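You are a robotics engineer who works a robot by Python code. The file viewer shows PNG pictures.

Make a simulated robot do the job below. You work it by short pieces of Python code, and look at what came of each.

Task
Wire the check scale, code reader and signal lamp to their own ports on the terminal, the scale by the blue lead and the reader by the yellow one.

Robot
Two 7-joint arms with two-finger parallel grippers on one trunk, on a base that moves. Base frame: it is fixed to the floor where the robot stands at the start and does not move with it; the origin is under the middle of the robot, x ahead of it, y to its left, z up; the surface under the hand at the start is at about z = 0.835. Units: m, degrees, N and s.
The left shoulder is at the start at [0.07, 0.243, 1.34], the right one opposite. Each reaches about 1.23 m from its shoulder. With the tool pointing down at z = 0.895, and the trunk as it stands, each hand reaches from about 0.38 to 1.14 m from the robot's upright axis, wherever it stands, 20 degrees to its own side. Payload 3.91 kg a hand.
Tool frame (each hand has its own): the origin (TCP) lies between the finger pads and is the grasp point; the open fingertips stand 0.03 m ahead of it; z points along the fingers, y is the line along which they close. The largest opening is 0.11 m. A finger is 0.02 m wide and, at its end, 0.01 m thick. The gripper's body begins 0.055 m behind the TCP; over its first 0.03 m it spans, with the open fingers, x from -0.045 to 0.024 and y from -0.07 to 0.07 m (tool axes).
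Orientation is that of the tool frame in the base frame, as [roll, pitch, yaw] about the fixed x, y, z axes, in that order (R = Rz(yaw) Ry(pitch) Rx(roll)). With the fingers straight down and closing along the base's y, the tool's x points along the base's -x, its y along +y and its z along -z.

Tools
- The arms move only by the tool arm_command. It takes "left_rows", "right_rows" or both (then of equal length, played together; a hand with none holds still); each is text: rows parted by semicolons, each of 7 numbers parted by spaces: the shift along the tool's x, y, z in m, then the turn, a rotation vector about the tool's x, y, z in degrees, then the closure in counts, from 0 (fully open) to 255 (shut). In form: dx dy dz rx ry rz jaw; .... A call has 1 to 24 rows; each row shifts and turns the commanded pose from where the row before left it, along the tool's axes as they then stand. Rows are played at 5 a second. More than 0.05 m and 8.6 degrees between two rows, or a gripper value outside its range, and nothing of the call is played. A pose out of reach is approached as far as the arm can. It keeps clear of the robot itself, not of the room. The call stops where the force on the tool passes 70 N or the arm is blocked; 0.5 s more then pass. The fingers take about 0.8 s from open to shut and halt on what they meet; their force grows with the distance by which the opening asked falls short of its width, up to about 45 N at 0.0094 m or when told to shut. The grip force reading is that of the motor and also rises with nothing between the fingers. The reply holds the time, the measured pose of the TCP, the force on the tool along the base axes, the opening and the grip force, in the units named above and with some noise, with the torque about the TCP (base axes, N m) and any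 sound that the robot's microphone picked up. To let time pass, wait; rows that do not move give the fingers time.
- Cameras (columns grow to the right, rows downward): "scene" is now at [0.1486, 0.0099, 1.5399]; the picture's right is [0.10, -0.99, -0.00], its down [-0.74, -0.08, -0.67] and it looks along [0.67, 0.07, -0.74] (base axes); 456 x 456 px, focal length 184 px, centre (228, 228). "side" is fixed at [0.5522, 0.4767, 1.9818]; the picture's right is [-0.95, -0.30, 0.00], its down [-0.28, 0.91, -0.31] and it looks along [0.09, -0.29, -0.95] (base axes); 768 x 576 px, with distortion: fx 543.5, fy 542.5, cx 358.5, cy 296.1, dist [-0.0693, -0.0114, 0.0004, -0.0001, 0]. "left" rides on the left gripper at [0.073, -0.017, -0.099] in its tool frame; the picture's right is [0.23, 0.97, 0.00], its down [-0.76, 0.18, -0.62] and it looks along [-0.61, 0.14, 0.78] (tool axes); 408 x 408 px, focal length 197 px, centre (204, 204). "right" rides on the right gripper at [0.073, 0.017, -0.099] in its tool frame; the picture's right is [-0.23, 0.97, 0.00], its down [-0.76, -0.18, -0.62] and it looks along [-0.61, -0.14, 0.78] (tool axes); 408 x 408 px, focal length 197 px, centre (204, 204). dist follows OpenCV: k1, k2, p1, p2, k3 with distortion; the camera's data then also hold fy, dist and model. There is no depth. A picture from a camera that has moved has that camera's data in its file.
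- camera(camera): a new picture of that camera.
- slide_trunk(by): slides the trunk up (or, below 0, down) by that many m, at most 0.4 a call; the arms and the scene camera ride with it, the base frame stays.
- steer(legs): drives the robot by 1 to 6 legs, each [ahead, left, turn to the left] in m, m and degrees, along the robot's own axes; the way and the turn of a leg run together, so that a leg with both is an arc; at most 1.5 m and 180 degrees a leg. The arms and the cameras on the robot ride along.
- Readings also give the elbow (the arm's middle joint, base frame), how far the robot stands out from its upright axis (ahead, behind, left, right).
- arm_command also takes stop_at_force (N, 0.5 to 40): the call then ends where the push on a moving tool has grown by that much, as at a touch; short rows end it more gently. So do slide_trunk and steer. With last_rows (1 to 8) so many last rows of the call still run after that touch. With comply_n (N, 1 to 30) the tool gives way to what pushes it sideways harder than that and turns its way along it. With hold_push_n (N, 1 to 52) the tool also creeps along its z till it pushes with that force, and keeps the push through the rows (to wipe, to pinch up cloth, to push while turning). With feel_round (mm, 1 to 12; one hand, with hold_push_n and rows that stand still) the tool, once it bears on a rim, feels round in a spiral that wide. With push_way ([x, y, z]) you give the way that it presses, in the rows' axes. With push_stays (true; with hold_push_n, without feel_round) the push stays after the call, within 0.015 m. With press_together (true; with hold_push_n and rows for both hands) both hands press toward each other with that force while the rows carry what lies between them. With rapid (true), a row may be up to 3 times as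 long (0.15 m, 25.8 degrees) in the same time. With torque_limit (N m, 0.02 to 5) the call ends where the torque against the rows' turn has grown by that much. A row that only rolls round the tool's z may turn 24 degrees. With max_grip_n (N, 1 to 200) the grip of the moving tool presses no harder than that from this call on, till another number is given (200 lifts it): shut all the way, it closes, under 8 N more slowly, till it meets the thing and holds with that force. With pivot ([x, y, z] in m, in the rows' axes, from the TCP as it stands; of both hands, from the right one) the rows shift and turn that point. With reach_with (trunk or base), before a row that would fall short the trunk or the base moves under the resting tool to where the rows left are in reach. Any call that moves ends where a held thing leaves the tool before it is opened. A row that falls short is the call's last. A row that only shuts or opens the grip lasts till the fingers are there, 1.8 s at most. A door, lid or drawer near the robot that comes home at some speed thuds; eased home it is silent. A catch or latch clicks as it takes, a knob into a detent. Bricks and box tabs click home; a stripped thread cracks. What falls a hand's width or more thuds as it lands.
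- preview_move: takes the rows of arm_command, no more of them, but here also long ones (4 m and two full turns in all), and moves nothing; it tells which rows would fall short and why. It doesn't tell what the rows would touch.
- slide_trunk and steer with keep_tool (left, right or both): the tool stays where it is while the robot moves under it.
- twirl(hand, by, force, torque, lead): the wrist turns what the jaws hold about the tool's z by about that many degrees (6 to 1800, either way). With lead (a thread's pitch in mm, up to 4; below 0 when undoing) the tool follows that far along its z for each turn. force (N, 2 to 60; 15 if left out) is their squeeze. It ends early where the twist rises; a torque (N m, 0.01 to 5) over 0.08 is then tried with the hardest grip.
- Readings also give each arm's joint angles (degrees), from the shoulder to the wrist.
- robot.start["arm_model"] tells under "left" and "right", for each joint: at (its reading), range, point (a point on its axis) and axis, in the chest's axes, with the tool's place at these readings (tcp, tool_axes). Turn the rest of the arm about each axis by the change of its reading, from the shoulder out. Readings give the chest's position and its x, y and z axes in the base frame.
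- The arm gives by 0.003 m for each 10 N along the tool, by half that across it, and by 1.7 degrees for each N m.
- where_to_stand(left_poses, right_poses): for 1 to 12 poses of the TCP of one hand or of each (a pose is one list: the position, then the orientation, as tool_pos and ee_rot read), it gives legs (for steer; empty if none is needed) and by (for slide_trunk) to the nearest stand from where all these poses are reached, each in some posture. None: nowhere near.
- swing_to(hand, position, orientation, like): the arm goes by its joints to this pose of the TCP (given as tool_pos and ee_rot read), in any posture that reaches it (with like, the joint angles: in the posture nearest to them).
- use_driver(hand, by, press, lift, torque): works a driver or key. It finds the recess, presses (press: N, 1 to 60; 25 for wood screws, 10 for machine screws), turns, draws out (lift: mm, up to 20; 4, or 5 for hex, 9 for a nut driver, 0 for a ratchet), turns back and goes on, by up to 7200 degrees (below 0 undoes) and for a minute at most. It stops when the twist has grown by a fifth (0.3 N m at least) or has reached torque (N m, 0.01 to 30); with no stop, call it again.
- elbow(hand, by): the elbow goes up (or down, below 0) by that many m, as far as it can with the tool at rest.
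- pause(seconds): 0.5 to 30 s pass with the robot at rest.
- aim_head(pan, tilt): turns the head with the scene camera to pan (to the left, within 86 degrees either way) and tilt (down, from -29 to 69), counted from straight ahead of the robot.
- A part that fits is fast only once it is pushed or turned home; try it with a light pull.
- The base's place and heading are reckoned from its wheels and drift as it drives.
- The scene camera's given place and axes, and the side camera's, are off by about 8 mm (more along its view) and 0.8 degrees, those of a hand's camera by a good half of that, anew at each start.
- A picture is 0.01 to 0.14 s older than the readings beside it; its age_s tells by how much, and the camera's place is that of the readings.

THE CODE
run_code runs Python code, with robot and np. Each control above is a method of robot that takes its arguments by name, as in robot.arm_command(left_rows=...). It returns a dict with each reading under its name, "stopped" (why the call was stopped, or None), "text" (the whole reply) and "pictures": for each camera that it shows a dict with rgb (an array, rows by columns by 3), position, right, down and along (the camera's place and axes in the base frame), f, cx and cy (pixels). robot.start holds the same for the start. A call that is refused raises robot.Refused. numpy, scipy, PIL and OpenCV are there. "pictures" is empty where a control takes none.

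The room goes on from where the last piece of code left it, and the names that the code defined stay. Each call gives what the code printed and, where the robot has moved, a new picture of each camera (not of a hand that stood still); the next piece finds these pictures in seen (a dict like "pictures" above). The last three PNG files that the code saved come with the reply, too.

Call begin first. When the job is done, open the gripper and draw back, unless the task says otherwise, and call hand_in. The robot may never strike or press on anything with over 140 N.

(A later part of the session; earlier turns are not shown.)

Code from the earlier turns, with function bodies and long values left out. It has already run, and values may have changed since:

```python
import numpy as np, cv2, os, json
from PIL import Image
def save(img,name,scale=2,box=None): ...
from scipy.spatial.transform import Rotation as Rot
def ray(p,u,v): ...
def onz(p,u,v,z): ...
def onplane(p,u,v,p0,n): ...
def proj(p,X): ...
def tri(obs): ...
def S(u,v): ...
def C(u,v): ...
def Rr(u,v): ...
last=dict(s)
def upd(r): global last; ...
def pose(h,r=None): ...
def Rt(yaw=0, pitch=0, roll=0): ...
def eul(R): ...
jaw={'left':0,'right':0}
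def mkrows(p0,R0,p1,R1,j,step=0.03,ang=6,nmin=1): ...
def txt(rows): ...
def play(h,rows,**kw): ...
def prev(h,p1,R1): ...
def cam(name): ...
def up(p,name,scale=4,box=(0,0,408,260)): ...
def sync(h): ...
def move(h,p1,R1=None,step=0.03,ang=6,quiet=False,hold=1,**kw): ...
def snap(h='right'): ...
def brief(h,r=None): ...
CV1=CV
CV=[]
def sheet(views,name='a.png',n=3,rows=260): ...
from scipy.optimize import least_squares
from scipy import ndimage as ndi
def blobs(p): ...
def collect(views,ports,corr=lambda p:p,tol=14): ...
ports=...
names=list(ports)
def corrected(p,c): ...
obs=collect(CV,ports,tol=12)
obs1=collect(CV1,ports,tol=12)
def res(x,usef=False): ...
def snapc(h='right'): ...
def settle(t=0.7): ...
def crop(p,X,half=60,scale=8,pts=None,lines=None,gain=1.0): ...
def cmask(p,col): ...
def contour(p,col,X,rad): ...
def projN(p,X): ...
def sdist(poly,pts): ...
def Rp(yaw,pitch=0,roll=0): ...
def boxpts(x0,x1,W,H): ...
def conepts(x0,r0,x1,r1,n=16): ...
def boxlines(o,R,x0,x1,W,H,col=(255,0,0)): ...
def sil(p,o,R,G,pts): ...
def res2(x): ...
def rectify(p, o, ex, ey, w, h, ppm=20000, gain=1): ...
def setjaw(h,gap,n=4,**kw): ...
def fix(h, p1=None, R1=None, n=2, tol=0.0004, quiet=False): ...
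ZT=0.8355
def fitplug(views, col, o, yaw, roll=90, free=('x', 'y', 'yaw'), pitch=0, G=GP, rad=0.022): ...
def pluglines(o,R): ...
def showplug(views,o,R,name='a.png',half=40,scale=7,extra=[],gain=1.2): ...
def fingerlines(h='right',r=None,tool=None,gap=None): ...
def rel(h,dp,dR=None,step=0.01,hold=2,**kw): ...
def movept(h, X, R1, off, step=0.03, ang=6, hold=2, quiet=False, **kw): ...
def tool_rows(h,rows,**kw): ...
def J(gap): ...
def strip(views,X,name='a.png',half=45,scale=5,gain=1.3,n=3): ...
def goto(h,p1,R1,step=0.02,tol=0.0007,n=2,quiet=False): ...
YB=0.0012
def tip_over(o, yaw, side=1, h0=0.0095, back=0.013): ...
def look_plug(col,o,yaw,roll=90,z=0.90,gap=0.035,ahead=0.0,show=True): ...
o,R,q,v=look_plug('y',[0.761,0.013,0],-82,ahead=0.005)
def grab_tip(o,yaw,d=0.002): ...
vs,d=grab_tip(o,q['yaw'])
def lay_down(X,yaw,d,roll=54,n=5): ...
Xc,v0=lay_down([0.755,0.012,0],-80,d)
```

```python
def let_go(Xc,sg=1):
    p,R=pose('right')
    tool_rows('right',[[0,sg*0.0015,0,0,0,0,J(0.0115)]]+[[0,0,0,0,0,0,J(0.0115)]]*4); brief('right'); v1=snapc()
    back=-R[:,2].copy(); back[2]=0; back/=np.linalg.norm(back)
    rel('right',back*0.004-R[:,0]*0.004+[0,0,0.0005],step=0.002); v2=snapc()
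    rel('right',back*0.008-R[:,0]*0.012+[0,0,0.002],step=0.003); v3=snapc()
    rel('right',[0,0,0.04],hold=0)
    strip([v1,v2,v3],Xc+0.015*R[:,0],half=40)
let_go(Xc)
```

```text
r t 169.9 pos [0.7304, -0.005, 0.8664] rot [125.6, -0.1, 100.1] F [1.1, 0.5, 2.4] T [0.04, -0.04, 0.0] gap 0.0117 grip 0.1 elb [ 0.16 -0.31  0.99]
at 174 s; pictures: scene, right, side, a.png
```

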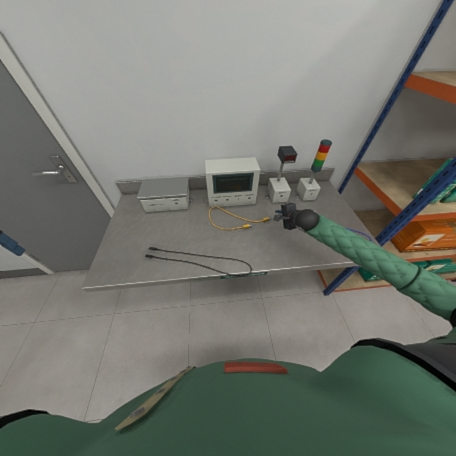

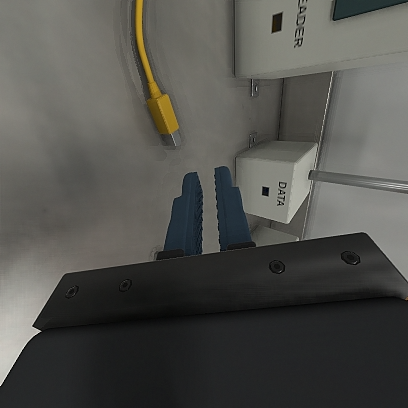

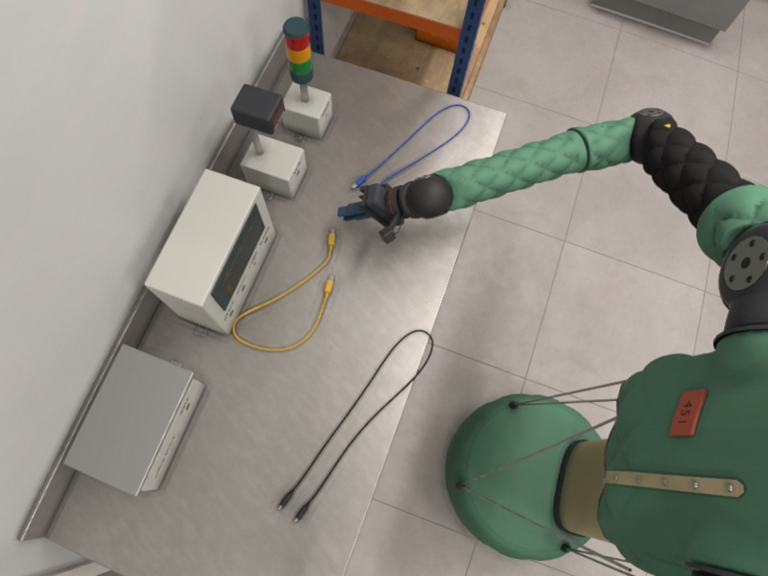

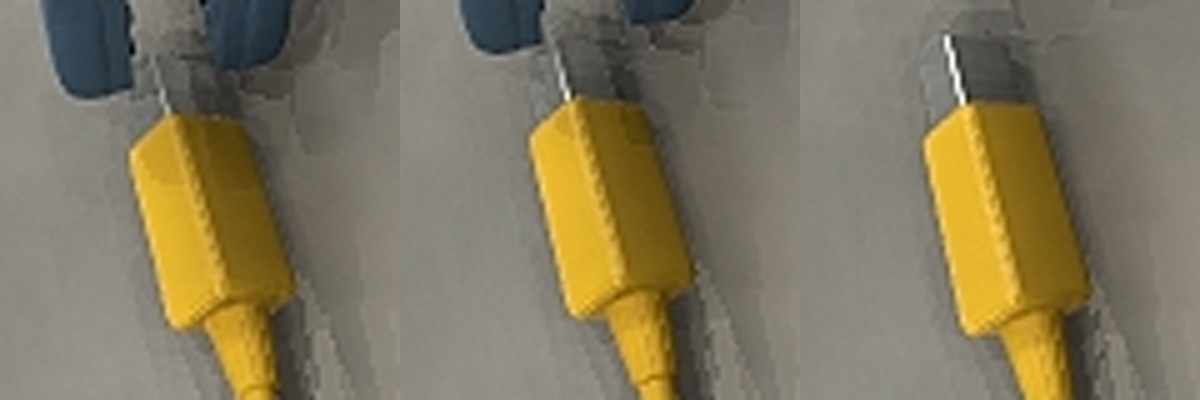

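```python
sync('right')
move('right',[0.755,0.0,0.93],Rt(-80,0),hold=1)
o,R,q,v=look_plug('y',[0.76,0.013,0],-80,ahead=-0.005); oy1=o.copy(); qy1=dict(q)
move('right',[0.70,-0.14,1.02],Rt(-20,15),hold=1)
sync('left')
prev('left',[0.72,0.46,1.0],Rt(-3,30))
move('left',[0.72,0.46,1.0],Rt(-3,30)); print(last['left_joint angles'])
```

```text
r t 176.6 pos [0.7572, -0.0022, 0.9297] rot [-179.7, -0.1, 99.7] F [-0.5, -0.1, 0.6] T [-0.03, 0.01, 0.03] gap 0.0118 grip 0.0 elb [ 0.34 -0.28  1.05] 
r t 178.7 pos [0.7579, 0.0183, 0.9005] rot [179.7, -0.5, 99.8] F [-0.2, 0.0, 0.2] T [0.02, 0.0, 0.0] gap 0.0347 grip 0.1 elb [ 0.34 -0.27  1.04] 
plug [0.7582 0.0153 0.8425] ypr [-79.   0.  90.] res 0.39 129
r t 182.3 pos [0.7002, -0.139, 1.0208] rot [-179.9, 15.2, 160.0] F [0.9, -0.3, 0.0] T [-0.01, -0.01, 0.01] gap 0.0347 grip 0.1 elb [ 0.24 -0.4   1.19] 
every row is in reach
l t 188.3 pos [0.7206, 0.4602, 0.999] rot [179.9, 29.9, 177.1] F [-0.1, -1.0, -0.1] T [0.01, 0.01, 0.0] gap 0.1099 grip 0.1 elb [0.38 0.89 1.03] 
[42.7, 37.9, -54.0, 119.9, 32.7, -92.7, 56.9]
at 188 s; pictures: scene, right, left, side, a.png
```

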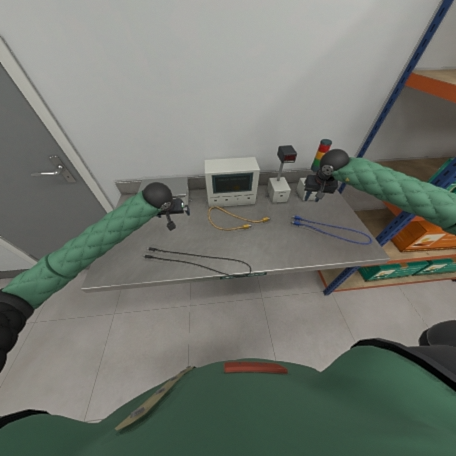

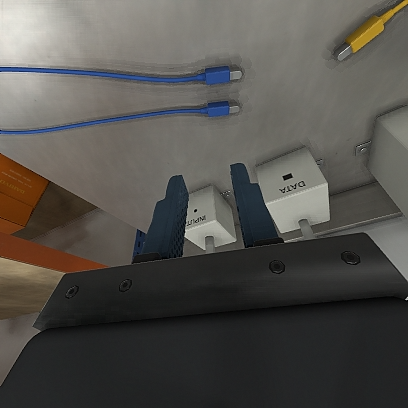

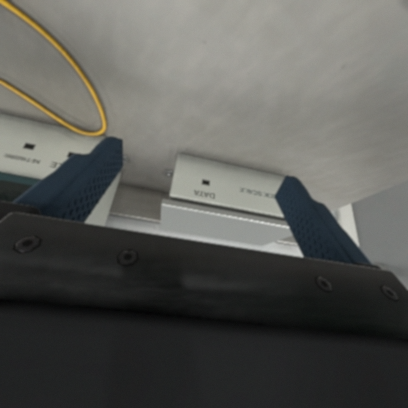

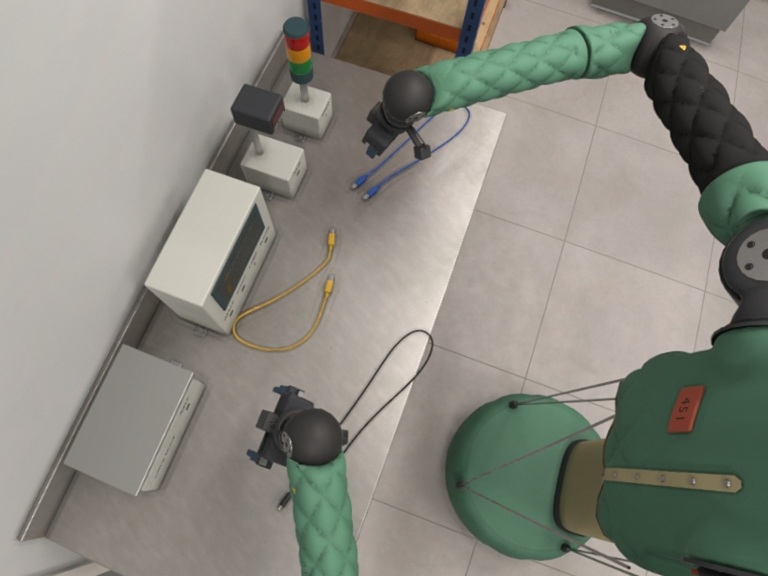

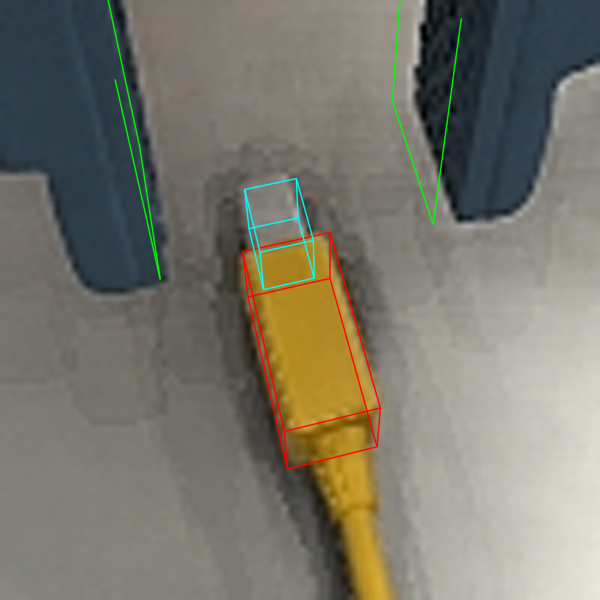

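```python
LV=[]
poses=[([0.80,0.46,0.93],(-3,30,0)),([0.78,0.40,0.96],(20,25,-10)),([0.80,0.25,0.93],(-3,30,0)),([0.78,0.24,0.96],(-25,25,-15)),([0.77,0.20,0.96],(20,35,0)),([0.80,0.14,0.93],(-3,30,-10)),([0.74,0.16,0.99],(-10,15,0))]
for p,o_ in poses:
    r=move('left',p,Rt(*o_),hold=2); settle(1.0)
    if r['stopped']: break
    LV.append(snap('left'))
sheet(LV)
for v in LV+CV[:6]:
    p,R=v['tool']; print(R.T@(v['position']-p),R.T@v['along'],R.T@v['right'],v['age_s'])
```

```text
l t 189.7 pos [0.7988, 0.4606, 0.9296] rot [179.9, 29.9, 177.1] F [-0.5, 0.7, -0.6] T [-0.01, -0.04, -0.02] gap 0.1099 grip 0.0 elb [0.4  0.86 1.01] 
l t 192.4 pos [0.7782, 0.4019, 0.9606] rot [-169.2, 24.5, -155.7] F [0.0, 0.3, 0.2] T [0.02, 0.01, 0.0] gap 0.1099 grip 0.0 elb [0.41 0.8  0.98] 
l t 195.2 pos [0.7986, 0.2516, 0.9303] rot [-180.0, 29.7, 176.8] F [-0.6, 0.0, 0.3] T [0.01, -0.01, 0.01] gap 0.1099 grip 0.1 elb [0.47 0.7  1.  ] 
l t 197.7 pos [0.7791, 0.2419, 0.958] rot [-163.4, 23.9, 161.8] F [0.4, -0.5, -0.2] T [-0.04, -0.02, 0.0] gap 0.1099 grip 0.1 elb [0.46 0.73 1.  ] 
l t 201.1 pos [0.7681, 0.2031, 0.9606] rot [-179.9, 34.7, -160.0] F [-0.6, 0.1, -0.7] T [-0.01, 0.0, -0.03] gap 0.1099 grip 0.0 elb [0.48 0.62 0.99] 
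l t 203.7 pos [0.7992, 0.1407, 0.9308] rot [-168.6, 29.4, -177.5] F [-1.5, -0.3, 0.2] T [0.02, -0.04, 0.02] gap 0.1099 grip 0.0 elb [0.48 0.62 0.99] 
l t 206.0 pos [0.7401, 0.1595, 0.9911] rot [-179.9, 14.8, 170.0] F [-0.2, -0.4, 0.4] T [0.01, 0.01, 0.05] gap 0.1099 grip 0.0 elb [0.51 0.62 1.02] 
[ 0.0713 -0.0165 -0.0979] [-0.6065  0.1379  0.7831] [0.2264 0.974  0.0038] 0.037
[ 0.0728 -0.0179 -0.0998] [-0.6066  0.145   0.7817] [ 0.2291  0.9734 -0.0028] 0.038
[ 0.0728 -0.0162 -0.0987] [-0.6078  0.1397  0.7817] [0.2263 0.9741 0.0018] 0.039
[ 0.0723 -0.0178 -0.1006] [-0.6062  0.1426  0.7825] [ 0.2267  0.974  -0.0019] 0.04
[ 0.0724 -0.0178 -0.0978] [-0.609   0.1398  0.7807] [0.2258 0.9741 0.0017] 0.041
[ 0.0719 -0.0175 -0.0991] [-0.6063  0.1418  0.7825] [0.2283 0.9735 0.0007] 0.026
[ 0.0738 -0.0159 -0.0987] [-0.6067  0.144   0.7818] [ 0.2292  0.9734 -0.0013] 0.043
[ 0.0761  0.0178 -0.0997] [-0.6039 -0.1423  0.7842] [-0.2267  0.974   0.002 ] 0.026
[ 0.0726  0.0173 -0.0979] [-0.6037 -0.1427  0.7843] [-0.2266  0.974   0.0029] 0.043
[ 0.0749  0.017  -0.0983] [-0.6078 -0.1407  0.7815] [-0.2267  0.9739 -0.0011] 0.028
[ 0.074   0.0201 -0.0995] [-0.6058 -0.1411  0.783 ] [-0.2273  0.9738 -0.0002] 0.045
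[ 0.0757  0.0173 -0.0988] [-0.6071 -0.1412  0.782 ] [-0.2263  0.9741  0.0003] 0.029
[ 0.0754  0.017  -0.1004] [-0.6063 -0.1397  0.7828] [-0.225   0.9743 -0.0006] 0.047
at 207 s; pictures: scene, left, side, a.png
```

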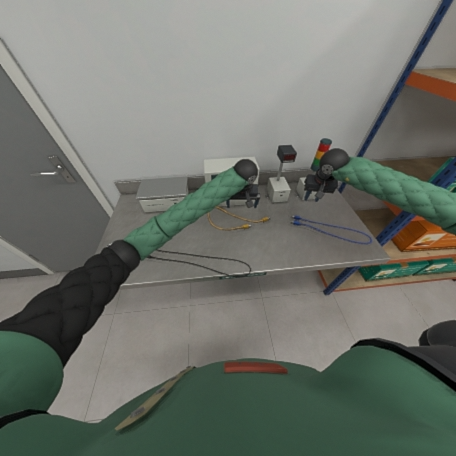

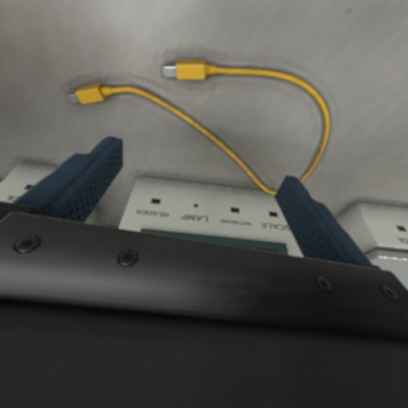

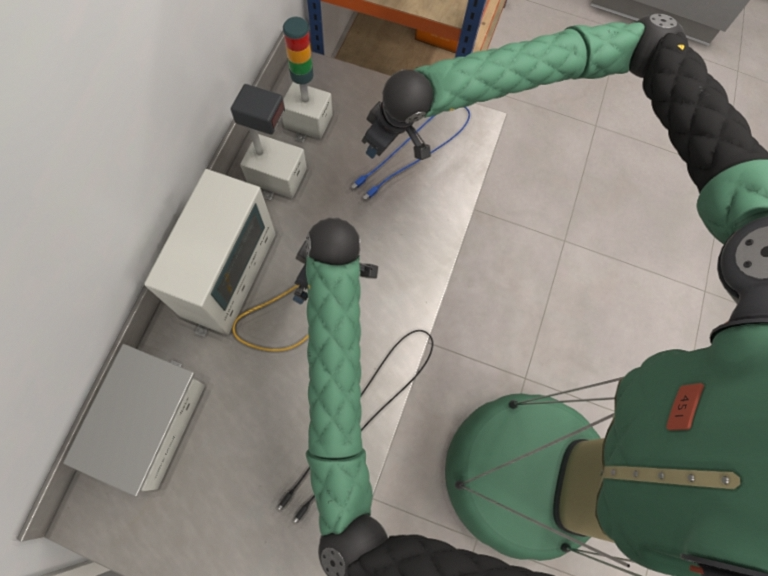

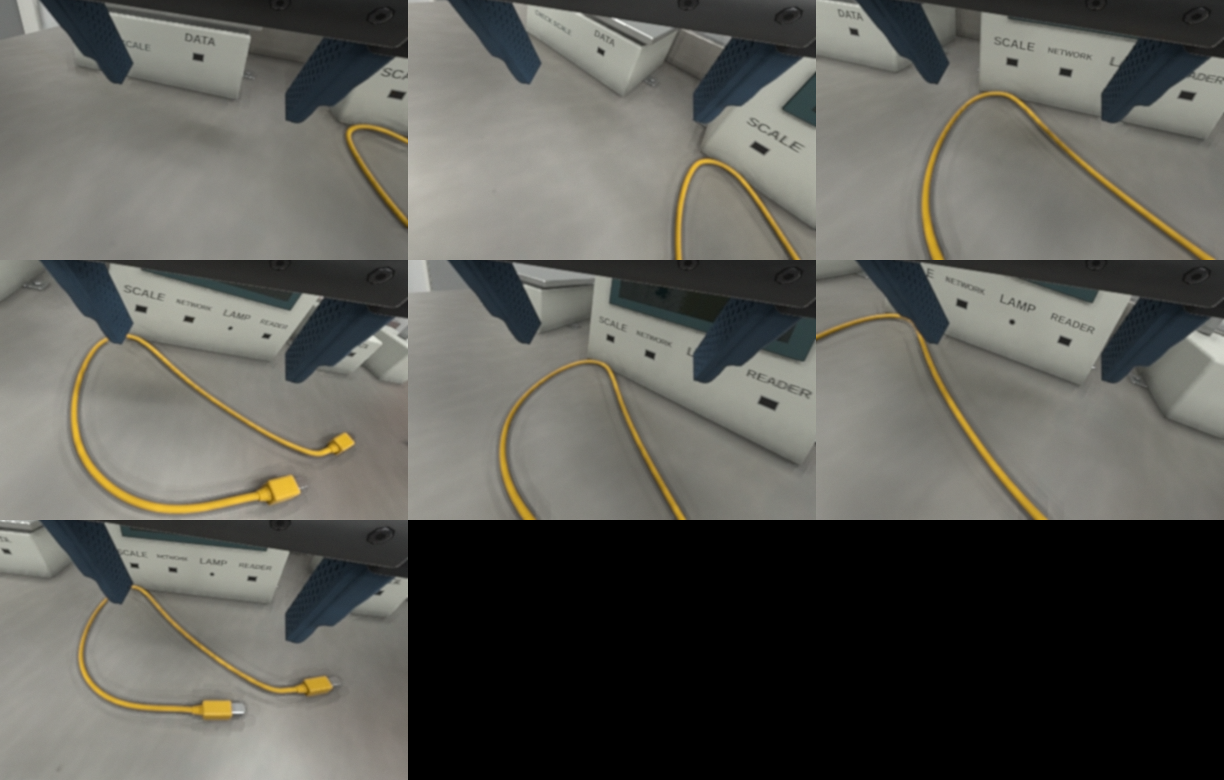

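```python
def mount(views):
    P=[];Rs=[]
    for v in views:
        p,R=v['tool']; P.append(R.T@(v['position']-p)); Rs.append(R.T@np.c_[v['right'],v['down'],v['along']])
    return np.mean(P,0),Rot.from_matrix(Rs).mean().as_matrix()
M={'right':mount(CV+CV1),'left':mount(LV)}
print(M)
def fromtool(v,w=1.0):
    p,R=v['tool']; mp,mR=M[v['h']]; Rc=R@mR; q=dict(v)
    Rg=Rot.from_matrix(np.c_[v['right'],v['down'],v['along']]).as_matrix()
    Rc=Rg@Rot.from_rotvec(w*Rot.from_matrix(Rg.T@Rc).as_rotvec()).as_matrix()
    q.update(position=(1-w)*v['position']+w*(p+R@mp),right=Rc[:,0],down=Rc[:,1],along=Rc[:,2]); return q
CVo,CV1o=CV,CV1
for w in (0,0.5,1):
    CV=[fromtool(v,w) for v in CVo]; CV1=[fromtool(v,w) for v in CV1o]
    x0=np.r_[np.zeros(7),np.array([ports[k] for k in names]).ravel(),np.zeros(4)]
    sol=least_squares(res,x0,loss='soft_l1',f_scale=0.5,args=(False,),x_scale=0.001)
    x=sol.x; rr=res(x)[:-7].reshape(-1,2)
    print(w,'cal',x[:3],np.degrees(x[3:6]),'T',x[28:32],'rms',np.sqrt((rr**2).mean()))
    print(x[7:28].reshape(7,3))
CV,CV1=CVo,CV1o
```

```text
{'right': (array([ 0.0745,  0.0172, -0.0986]), array([[-0.2271, -0.7617, -0.6068],
       [ 0.9739, -0.1776, -0.1415],
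       [ 0.    , -0.6231,  0.7822]])), 'left': (array([ 0.0725, -0.0171, -0.099 ]), array([[ 0.2274, -0.7615, -0.607 ],
       [ 0.9738,  0.178 ,  0.1415],
       [ 0.0003, -0.6233,  0.782 ]]))}
0 cal [-0.0047 -0.004  -0.0045] [-0.4638  0.057  -0.2347] T [ 0.001  -0.0096  0.0004 -0.0022] rms 0.6190486044350147
[[ 0.8657 -0.2615  0.8846]
 [ 0.875  -0.0919  0.8846]
 [ 0.8857  0.088   0.8847]
 [ 0.8895  0.1478  0.8846]
 [ 0.8925  0.2084  0.8847]
 [ 0.8974  0.2686  0.8845]
 [ 0.9104  0.4782  0.8842]]
0.5 cal [-0.0038 -0.003  -0.0046] [-0.5472 -0.0231 -0.2384] T [ 0.001  -0.0096  0.0004 -0.0035] rms 0.3997642019066101
[[ 0.8658 -0.261   0.8861]
 [ 0.8757 -0.0915  0.886 ]
 [ 0.8863  0.0883  0.8859]
 [ 0.8903  0.1482  0.8857]
 [ 0.8933  0.2086  0.8859]
 [ 0.8974  0.2686  0.8859]
 [ 0.9115  0.4786  0.8853]]
1 cal [-0.0035 -0.002  -0.0046] [-0.623  -0.0955 -0.2401] T [ 0.0009 -0.0095  0.0003 -0.0051] rms 0.3799098693543707
[[ 0.8664 -0.2613  0.8874]
 [ 0.8761 -0.0917  0.8876]
 [ 0.8869  0.0881  0.8871]
 [ 0.891   0.148   0.8869]
 [ 0.894   0.2082  0.8872]
 [ 0.8976  0.2682  0.8873]
 [ 0.9127  0.4783  0.8864]]
at 207 s; pictures: none, as the robot has not moved
```

```python
CALS={'right':np.r_[x[:6],0]}
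PORT={k:X.copy() for k,X in zip(names,x[7:28].reshape(7,3))}
def blobs(p):
    g=p['rgb'].astype(float).mean(2); left=p.get('h')=='left'
    bg=cv2.morphologyEx(cv2.GaussianBlur(g,(0,0),1.0),cv2.MORPH_CLOSE,np.ones((21,21)))
    m=(g<0.55*bg)&(bg>70)
    lab,n=ndi.label(m); out=[]
    Y,X=np.mgrid[:g.shape[0],:g.shape[1]]
    for i in range(1,n+1):
        mm=lab==i; a=mm.sum()
        if a<6 or a>500: continue
        ys,xs=np.nonzero(mm)
        if xs.min()<2 or xs.max()>405 or ys.min()<2: continue
        hull=cv2.convexHull(np.c_[xs,ys].astype(np.int32)); hm=np.zeros_like(g,np.uint8); cv2.fillConvexPoly(hm,hull,1)
        if a/hm.sum()<0.86: continue
        ev=np.linalg.eigvalsh(np.cov(xs,ys))
        if ev[0]<0.4 or ev[1]/ev[0]>6: continue
        d2=ndi.binary_dilation(mm,iterations=3 if left else 2); ring=ndi.binary_dilation(mm,iterations=4)&~d2
        b=np.median(g[ring])
        if g[ring].min()<0.7*b: continue
        dk=np.percentile(g[mm],20 if left else 50); w=np.clip((b-g)/(b-dk),0,1)*d2
        w[w<0.12]=0
        out.append(((w*X).sum()/w.sum()+0.5,(w*Y).sum()/w.sum()+0.5,w.sum()))
    return np.array(out).reshape(-1,3)
LT=[fromtool(v) for v in LV]
obsL=collect(LT,PORT,tol=11)
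def resL(c):
    out=[]
    for i,k,u,v,a in obsL: out+=list(proj(corrected(LT[i],c[:6]),PORT[k]+c[6:9])-[u,v])
    return np.r_[out,c[:3]/0.005*0.4,c[3:6]/0.008*0.4,c[6:9]/0.001*0.4]
so=least_squares(resL,np.zeros(9),loss='soft_l1',f_scale=0.5,x_scale=0.001); c=so.x
print(len(obsL),c[:3],np.degrees(c[3:6]),c[6:],np.sqrt((resL(c)[:-9]**2).mean()))
CALS['left']=np.r_[c[:6],0]
def snapc(h='right'):
    v=snap(h); q=corrected(fromtool(v),CALS[h]); q['h']=h; q['gap']=last[h+'_finger_gap']; q['raw']=v; return q
vl=snapc('left'); vr=snapc('right')
ims=[]
for v,h in ((vl,'left'),(vr,'right')):
    p,R=v['tool']
    for sg in (1,-1):
        ims.append(np.ascontiguousarray(crop(v,p+R@[0,sg*v['gap']/2,0.02],30,8,lines=fingerlines(h),gain=1.5)[0][::-1,::-1]))
Image.fromarray(np.vstack([np.hstack(ims[:2]),np.hstack(ims[2:])])).save('a.png')
```

```text
21 [-0.0025  0.0018  0.0095] [0.6044 0.3077 0.0373] [-0.0016  0.0003 -0.0017] 0.6246553117740529
at 207 s; pictures: a.png
```

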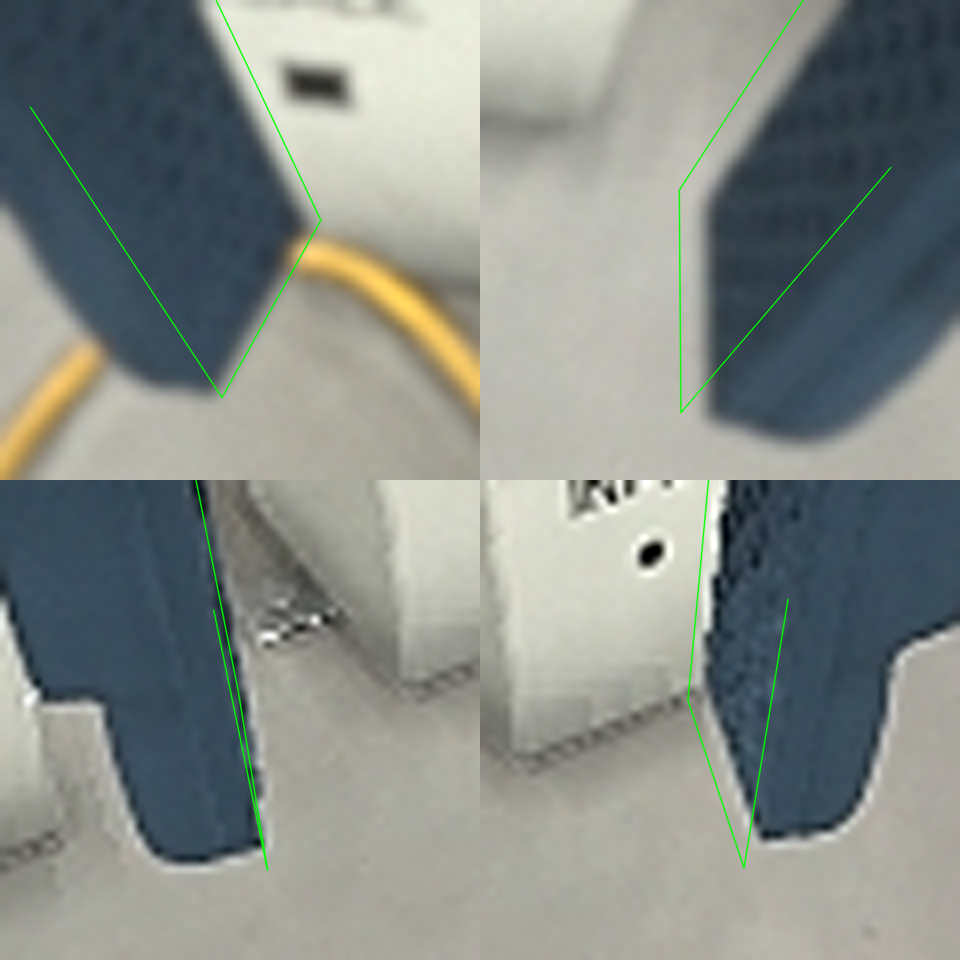

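```python
def unflip(v,Xc,half,scale,X,Y):
    c=np.round(proj(v,Xc)).astype(int); W=2*half*scale
    return np.array([c[0]-half+(W-X)/scale,c[1]-half+(W-Y)/scale])
FO=[]
for v,h,sg,sx,X,Y in [(vl,'left',1,1,216,393),(vl,'left',1,-1,309,225),(vl,'left',-1,1,229,415),(vl,'left',-1,-1,227,209),(vr,'right',1,1,266,369),(vr,'right',-1,1,282,359),(vr,'right',-1,-1,225,186)]:
    p,R=v['tool']; FO.append((h,v['gap'],sg,sx,unflip(v,p+R@[0,sg*v['gap']/2,0.02],30,8,X,Y)))
FO+=[('right',0.11,1,1,np.array([283.6,153.6])),('right',0.11,1,-1,np.array([282.9,178.0])),('right',0.11,-1,1,np.array([135.7,184.0])),('right',0.11,-1,-1,np.array([145.8,202.4]))]
def camtool(h,c):
    mp,mR=M[h]; return corrected({'position':mp,'right':mR[:,0],'down':mR[:,1],'along':mR[:,2],'f':196.9,'cx':204.,'cy':204.,'rgb':None},c)
CT=[fromtool(v) for v in CV]; CT1=[fromtool(v) for v in CV1]
def resJ(x):
    cr=x[:6];cl=x[6:12];X=x[12:33].reshape(7,3);T=x[33:37];dl=x[37:40];fg=x[40:43]; out=[]
    for i,k,u,v,a in obs: out+=list(proj(corrected(CT[i],cr),X[names.index(k)])-[u,v])
    Rz=Rot.from_euler('z',T[3]).as_matrix()
    for i,k,u,v,a in obs1: out+=list(proj(corrected(CT1[i],cr),Rz@(X[names.index(k)]-[0.89,0.1,0.886])+[0.89,0.1,0.886]+T[:3])-[u,v])
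    for i,k,u,v,a in obsL: out+=list(0.7*(proj(corrected(LT[i],cl),X[names.index(k)]+dl)-[u,v]))
    for h,g,sg,sx,uv in FO: out+=list(1.5*(proj(camtool(h,cr if h=='right' else cl),[sx*(0.01+fg[0]),sg*(g/2+fg[1]),0.03+fg[2]])-uv))
    return np.r_[out,cr[:3]/0.005*0.4,cr[3:]/0.008*0.4,cl[:3]/0.005*0.4,cl[3:]/0.008*0.4,dl/0.003*0.4,fg/0.0004*0.4]
x0=np.r_[CALS['right'][:6],CALS['left'][:6],np.array([PORT[k] for k in names]).ravel(),x[28:32],np.zeros(6)]
so=least_squares(resJ,x0,loss='soft_l1',f_scale=0.6,x_scale=0.001); xj=so.x; rr=resJ(xj)
print('R',xj[:3],np.degrees(xj[3:6])); print('L',xj[6:9],np.degrees(xj[9:12])); print(xj[12:33].reshape(7,3)); print('T',xj[33:37],'dl',xj[37:40],'fg',xj[40:43])
n1=2*(len(obs)+len(obs1)); n2=n1+2*len(obsL); print(np.sqrt((rr[:n1]**2).mean()),np.sqrt((rr[n1:n2]**2).mean())/0.7); print(rr[n2:n2+22].reshape(-1,2)/1.5)
```

```text
R [-0.0027 -0.0037 -0.0045] [-0.6159 -0.1348 -0.2557]
L [-0.0021  0.0023  0.0103] [0.6123 0.4101 0.0059]
[[ 0.866  -0.2603  0.886 ]
 [ 0.8757 -0.0908  0.8861]
 [ 0.8867  0.0892  0.8856]
 [ 0.8905  0.1491  0.8855]
 [ 0.8935  0.2092  0.8858]
 [ 0.8969  0.269   0.8858]
 [ 0.9106  0.479   0.8854]]
T [ 0.0008 -0.0096  0.0004 -0.004 ] dl [-0.0003  0.0003 -0.0004] fg [-0.0004  0.0011 -0.0005]
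0.4012570078618631 0.548743034243161
[[ 0.0345 -0.1522]
 [-0.3536  0.1935]
 [ 0.0019 -0.39  ]
 [ 0.199   0.8782]
 [ 0.4056  0.1872]
 [ 0.0072 -0.2952]
 [-0.2093 -2.0497]
 [-0.1091  0.6983]
 [ 0.0149 -0.781 ]
 [ 0.0823  0.1083]
 [-0.0834  0.2664]]
at 207 s; pictures: none, as the robot has not moved
```

```python
CALS={'right':np.r_[xj[:6],0],'left':np.r_[xj[6:12],0]}
PORT={k:X.copy() for k,X in zip(names,xj[12:33].reshape(7,3))}
ZT=0.8357; YB=0
TIP=np.array([0,0,0.03])
def gototip(h,F,R,**kw): return goto(h,np.array(F)-R@TIP,R,**kw)
def look2(h,col,o,yaw,pitch,roll=90,ahead=0.0,height=0.03,gap=0.03,name='a.png'):
    if abs(last[h+'_finger_gap']-gap)>0.004: setjaw(h,gap,n=3)
    u=Rp(yaw)[:,0]; F=np.array(o,float)+ahead*u; F[2]=ZT+height
    if not gototip(h,F,Rt(yaw,pitch),n=0): return
    settle(); v=snapc(h); o,R,q=fitplug([v],col,[o[0],o[1],ZT+(0.0072 if roll==90 else 0.0065)],yaw,roll=roll)
    showplug([v],o,R,name=name,half=50,scale=6,extra=fingerlines(h)); print(last[h+'_joint angles'])
    return o,R,q,v
sync('left'); prev('left',[0.76,0.0,0.92],Rt(-79,-10))
move('left',[0.74,0.06,0.96],Rt(-60,0),hold=0)
o,R,q,v=look2('left','y',oy1,qy1['yaw'],-10,ahead=0.012)
```

```text
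every row is in reach
l t 209.4 pos [0.7376, 0.0598, 0.9612] rot [180.0, 0.2, 120.0] F [-0.2, 0.4, 1.5] T [-0.02, -0.01, -0.04] gap 0.1099 grip 0.0 elb [0.54 0.53 1.08] 
l t 212.7 pos [0.7625, 0.0023, 0.8953] rot [179.9, -9.9, 101.2] F [-0.2, -0.2, -0.5] T [-0.01, 0.01, -0.02] gap 0.0303 grip 0.0 elb [0.54 0.42 1.11] 
plug [0.7601 0.0169 0.8429] ypr [-76.2   0.   90. ] res 0.52 150
[63.1, -13.1, -77.9, 56.8, 55.7, -99.1, -12.2]
at 213 s; pictures: scene, left, side, a.png
```

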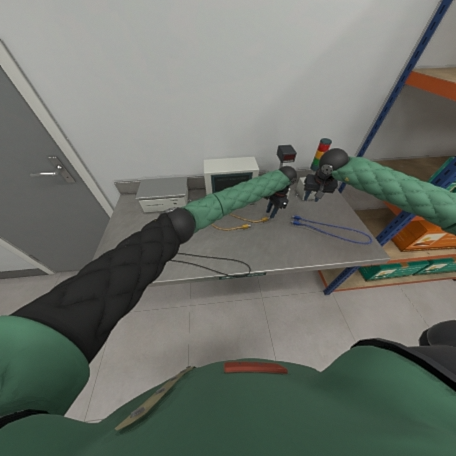

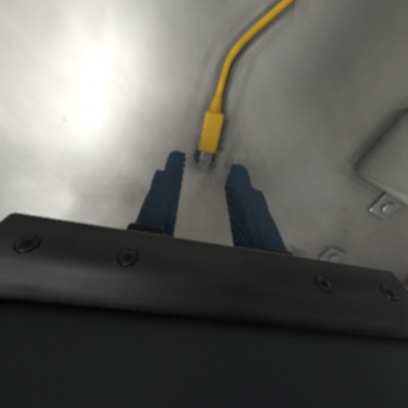

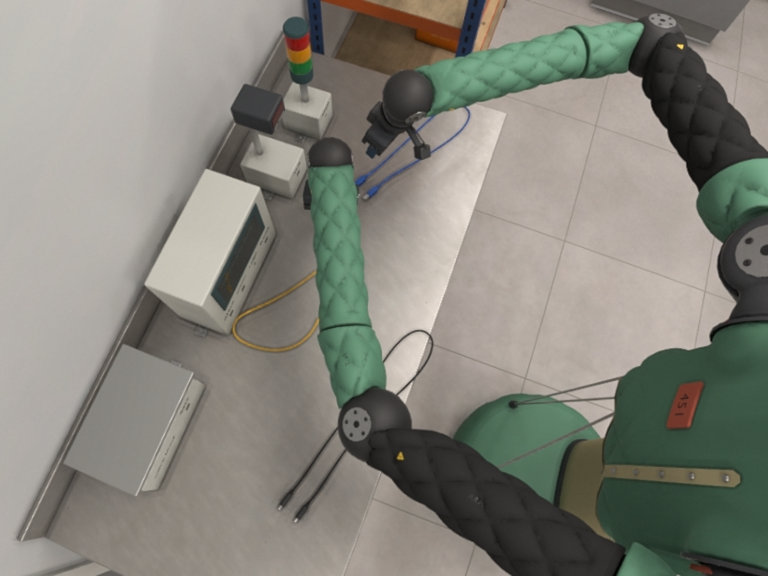

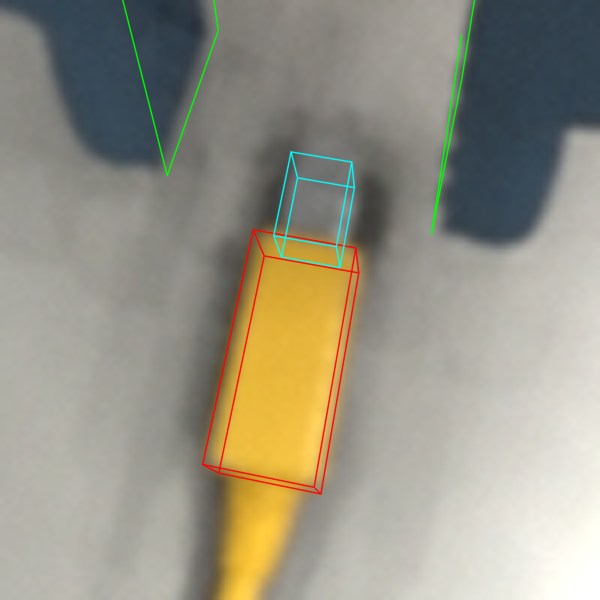

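```python
def inhand_strip(vs,pt,name='b.png',half=40,scale=5,gain=1.2):
    Image.fromarray(np.hstack([np.ascontiguousarray(crop(v,v['tool'][0]+v['tool'][1]@np.array(pt),half,scale,gain=gain)[0][::-1,::-1]) for v in vs])).save(name)
HOLD={}
def grab(h,o,Rpl,yaw,pitch,ahead,height,grip=200,lift=0.03):
    u=Rp(yaw)[:,0]; F=np.array(o,float)+ahead*u; F[2]=ZT+height; Rg=Rt(yaw,pitch)
    if not gototip(h,F+[0,0,0.012],Rg,n=1,quiet=True): return
    if not gototip(h,F,Rg,tol=0.0007,n=2,step=0.005): return
    v1=snapc(h)
    setjaw(h,0,n=6,max_grip_n=grip); brief(h); v2=snapc(h)
    p,R=pose(h); oh=R.T@(o-p); oh[1]=0
    HOLD[h]=(oh,R.T@Rp(yaw,0,90 if abs(Rpl[2,1])>0.7 else 0))
    rel(h,[0,0,lift]); v3=snapc(h); brief(h)
    inhand_strip([v1,v2,v3],oh)
grab('left',o,R,q['yaw'],-10,0.0125,0.004)
print(HOLD)
```

```text
l t 216.4 pos [0.7644, -0.0001, 0.8691] rot [179.9, -10.0, 103.8] F [-0.1, -0.3, 0.4] T [0.0, -0.01, -0.04] gap 0.0303 grip 0.1 elb [0.52 0.41 1.1 ] 
l t 218.2 pos [0.7649, -0.0001, 0.8692] rot [179.9, -10.1, 103.8] F [-0.4, -0.3, -0.6] T [0.0, 0.03, 0.0] gap 0.007 grip 45.4 elb [0.52 0.41 1.1 ] 
l t 219.5 pos [0.764, 0.0, 0.9001] rot [179.9, -10.0, 103.8] F [-0.5, 0.2, -0.6] T [-0.02, 0.03, -0.02] gap 0.007 grip 44.7 elb [0.53 0.42 1.12] 
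{'left': (array([0.0128, 0.    , 0.029 ]), array([[-0.9845,  0.1754,  0.0005],
       [-0.0002,  0.0017, -1.    ],
       [-0.1754, -0.9845, -0.0017]]))}
at 220 s; pictures: scene, left, side, b.png
```

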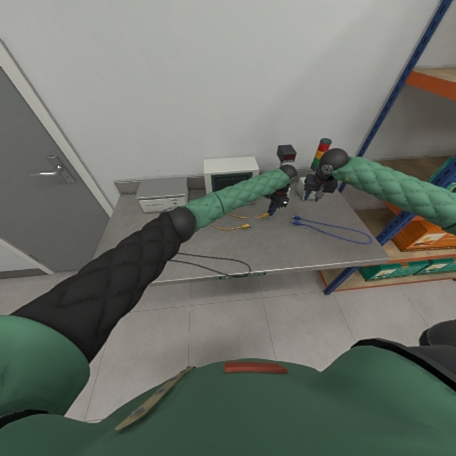

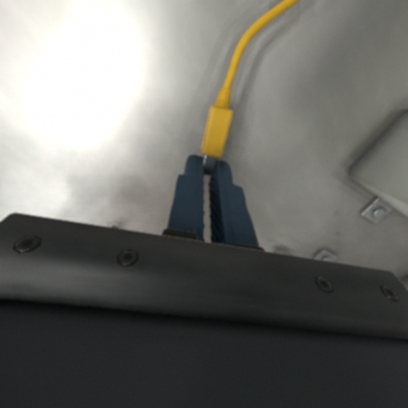

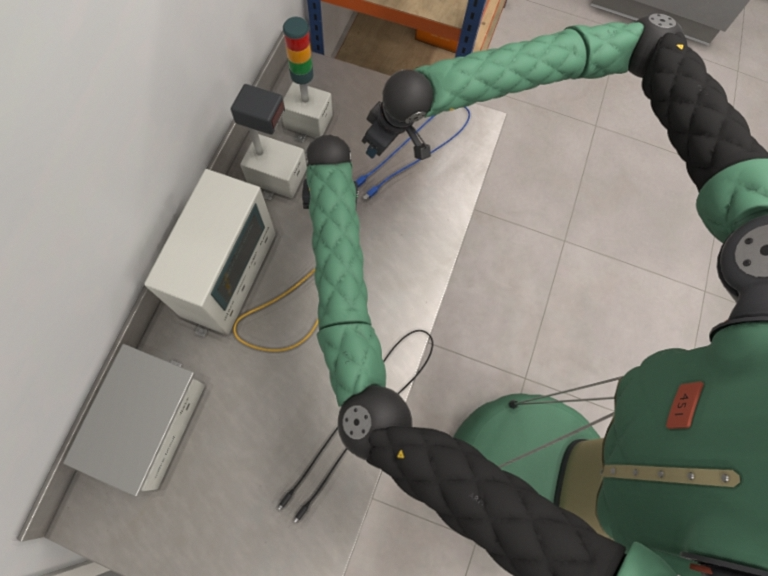

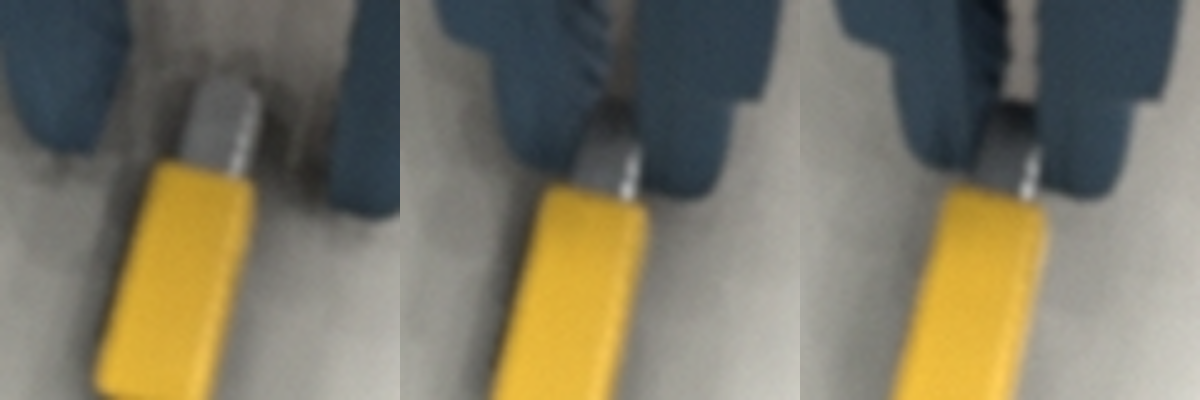

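```python
oh=HOLD['left'][0]; HO=np.array([0.72,0.10,0.965]); HY=-10
sync('left')
movept('left',[0.73,0.09,0.94],Rt(-40,-10,-30),oh,hold=0)
Rl=Rt(HY,-10,-90); prev('left',HO-Rl@oh,Rl)
movept('left',HO,Rl,oh,hold=3); print(last['left_joint angles'])
Rr_=Rt(HY,30); Fh=HO+Rp(HY)@[-0.013,0,-0.005]
prev('right',Fh-Rr_@TIP,Rr_)
```

```text
l t 221.6 pos [0.7528, 0.0886, 0.9604] rot [-149.7, -8.9, 134.9] F [0.1, 0.2, -1.0] T [0.02, -0.01, 0.0] gap 0.007 grip 45.0 elb [0.52 0.52 1.04] 
every row is in reach
l t 224.8 pos [0.741, 0.124, 0.9649] rot [-90.0, 0.2, 160.4] F [0.2, 0.8, 0.7] T [-0.02, 0.01, 0.02] gap 0.007 grip 45.5 elb [0.36 0.53 0.89] 
[29.0, -3.6, -26.9, 76.6, 98.2, -82.4, 13.4]
every row is in reach
at 225 s; pictures: scene, left, side
```

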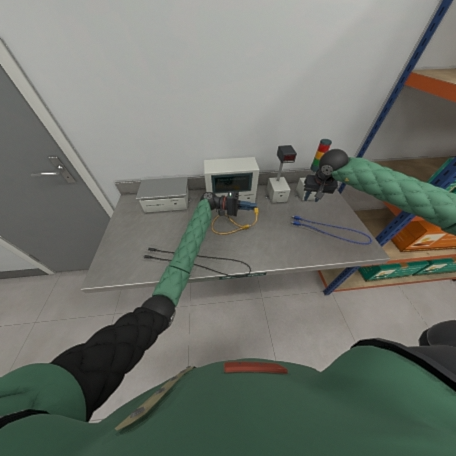

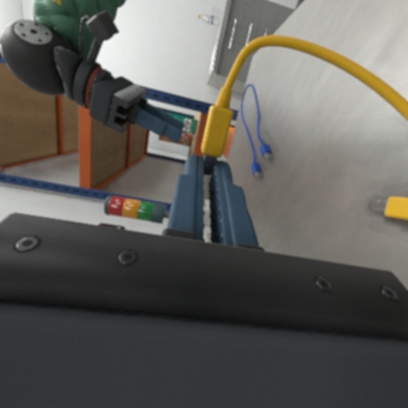

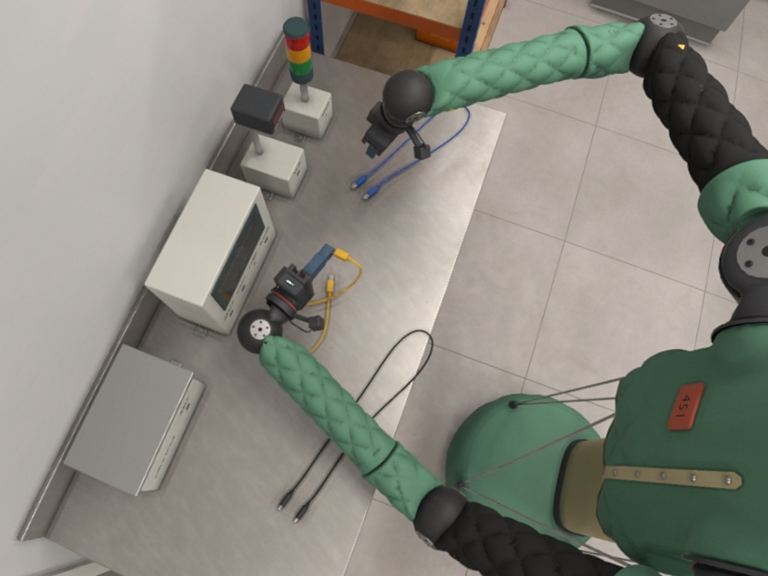

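```python
r=upd(robot.elbow(hand='left',by=0.15)); brief('left'); print(last['left_joint angles']); sync('left')
setjaw('right',0.032,n=2)
def plug_from(h):
    p,R=pose(h); return p+R@HOLD[h][0], R@HOLD[h][1]
op,Rpl=plug_from('left'); print(op,Rot.from_matrix(Rpl).as_euler('xyz',degrees=True))
sync('right')
move('right',op+Rp(HY)@[-0.05,-0.03,0.05]-Rr_@TIP,Rr_,hold=0)
gototip('right',op+Rp(HY)@[-0.025,0,0.022],Rr_,n=0); settle()
vr=snapc('right'); vl=snapc('left')
op,Rpl=plug_from('left')
o,R,q=fitplug([vr,vl],'y',op,HY,roll=0,free=('x','y','z','yaw','pitch'))
showplug([vr,vl],o,R,half=50,scale=6,extra=fingerlines('right')); print(op)
```

```text
l t 226.9 pos [0.741, 0.1239, 0.9645] rot [-90.0, 0.2, 160.4] F [0.3, 0.0, 0.4] T [-0.02, -0.02, 0.04] gap 0.007 grip 45.1 elb [0.5  0.7  1.04] 
[54.8, 17.0, -76.5, 76.8, 151.2, -52.8, -7.9]
[0.719  0.101  0.9644] [-0.0351 -0.2243 -9.6999]
r t 230.5 pos [0.6507, 0.084, 1.0416] rot [-180.0, 29.8, 170.2] F [0.0, -0.5, 0.0] T [-0.01, -0.02, -0.01] gap 0.0317 grip 0.0 elb [ 0.32 -0.33  1.11] 
r t 231.7 pos [0.6793, 0.1063, 1.0107] rot [179.8, 30.2, 170.1] F [0.1, 0.5, -0.4] T [-0.02, -0.01, 0.01] gap 0.0317 grip 0.1 elb [ 0.33 -0.31  1.09] 
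plug [0.718  0.0994 0.9643] ypr [-11.7  -2.1   0. ] res 1.15 359
[0.719  0.101  0.9644]
at 232 s; pictures: scene, right, side, a.png
```

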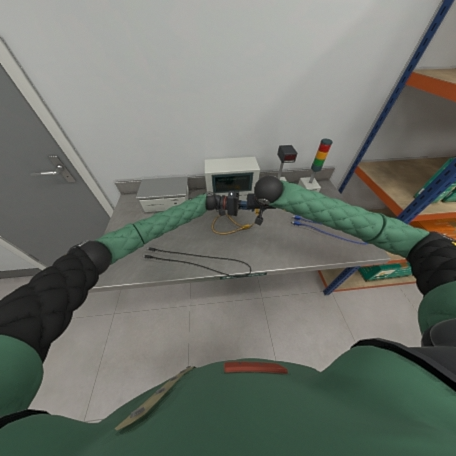

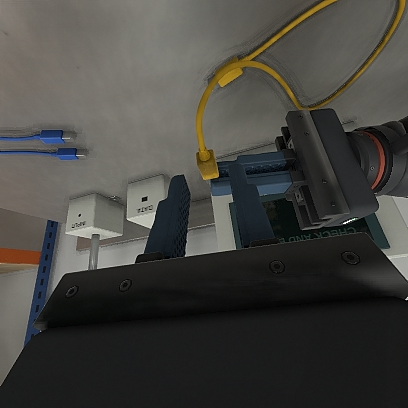

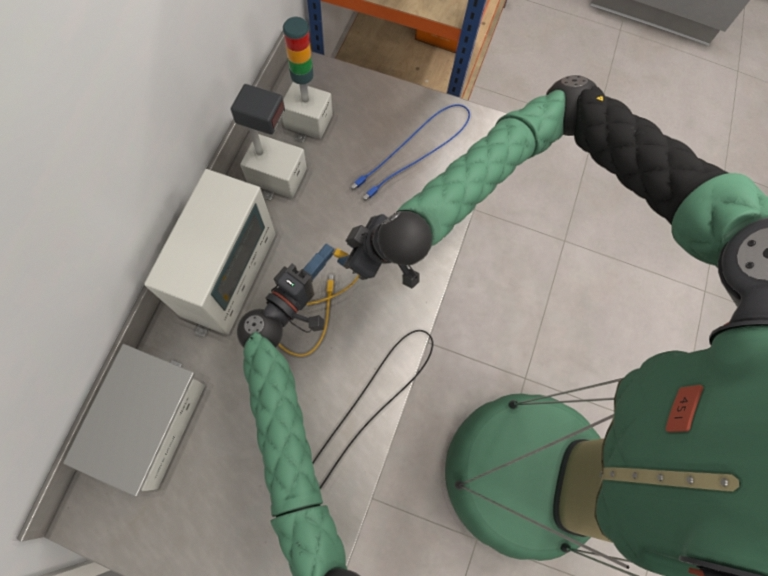

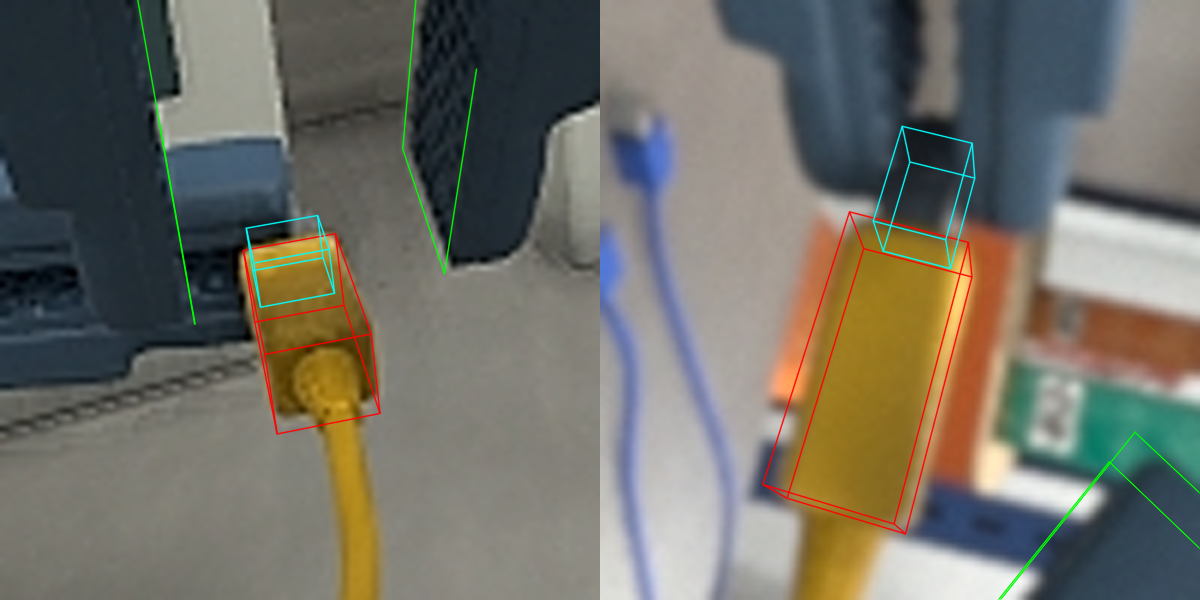

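```python
def cmask(p,col):
    im=p['rgb'].astype(float); R,G,B=im[...,0],im[...,1],im[...,2]
    if col=='y': return np.clip(((R+G)/2-B)/((R+G)/2+15)/0.75,0,1)*(G>0.64*R)*(G<1.0*R)
    if col=='b': return np.clip((B-R)/(B+15)/0.62,0,1)*np.clip((B-G)/(B+15)/0.36,0,1)
def fit_hand(col,op,yaw):
    vr=snapc('right'); vl=snapc('left')
    o,R,q=fitplug([vr],col,op,yaw,roll=0,free=('y','z'))
    o2,R2,q2=fitplug([vl],col,op,yaw,roll=0,free=('x','z','pitch'))
    return o,o2,vr,vl
o,o2,vr,vl=fit_hand('y',op,-9.7)
Ry=Rp(-9.7); tgt=op+Ry[:,1]*((o-op)@Ry[:,1])
gototip('right',tgt+Ry@[-0.0135,0,-0.006],Rt(-9.7,30),step=0.006,n=2); settle()
op,Rpl=plug_from('left'); o,o2,vr,vl=fit_hand('y',op,-9.7)
p,R=pose('right'); print('plug in right tool',R.T@(op-p),R.T@(o-p),R.T@(o2-p))
showplug([vr,vl],op,Rpl,half=50,scale=6,extra=fingerlines('right')); brief('left')
```

```text
plug [0.719  0.0998 0.964 ] ypr [-9.7  0.   0. ] res 0.66 131
plug [0.7179 0.101  0.9649] ypr [-9.7 -3.   0. ] res 0.56 189
r t 235.9 pos [0.6895, 0.1027, 0.9852] rot [179.8, 30.2, 170.1] F [0.6, -0.3, 0.2] T [0.03, -0.01, 0.02] gap 0.0317 grip 0.1 elb [ 0.33 -0.3   1.07] 
plug [0.7191 0.0991 0.963 ] ypr [-9.7  0.   0. ] res 0.73 143
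plug [0.7157 0.101  0.9645] ypr [-9.7 11.5  0. ] res 1.3 112
plug in right tool [-0.0151  0.0033  0.0329] [-0.0147  0.0015  0.0343] [-0.0122  0.0027  0.0311]
l t 236.6 pos [0.741, 0.1239, 0.9645] rot [-90.1, 0.2, 160.2] F [0.4, 0.3, -1.1] T [0.0, 0.0, -0.01] gap 0.007 grip 45.5 elb [0.5  0.7  1.04]
at 237 s; pictures: scene, right, side, a.png
```

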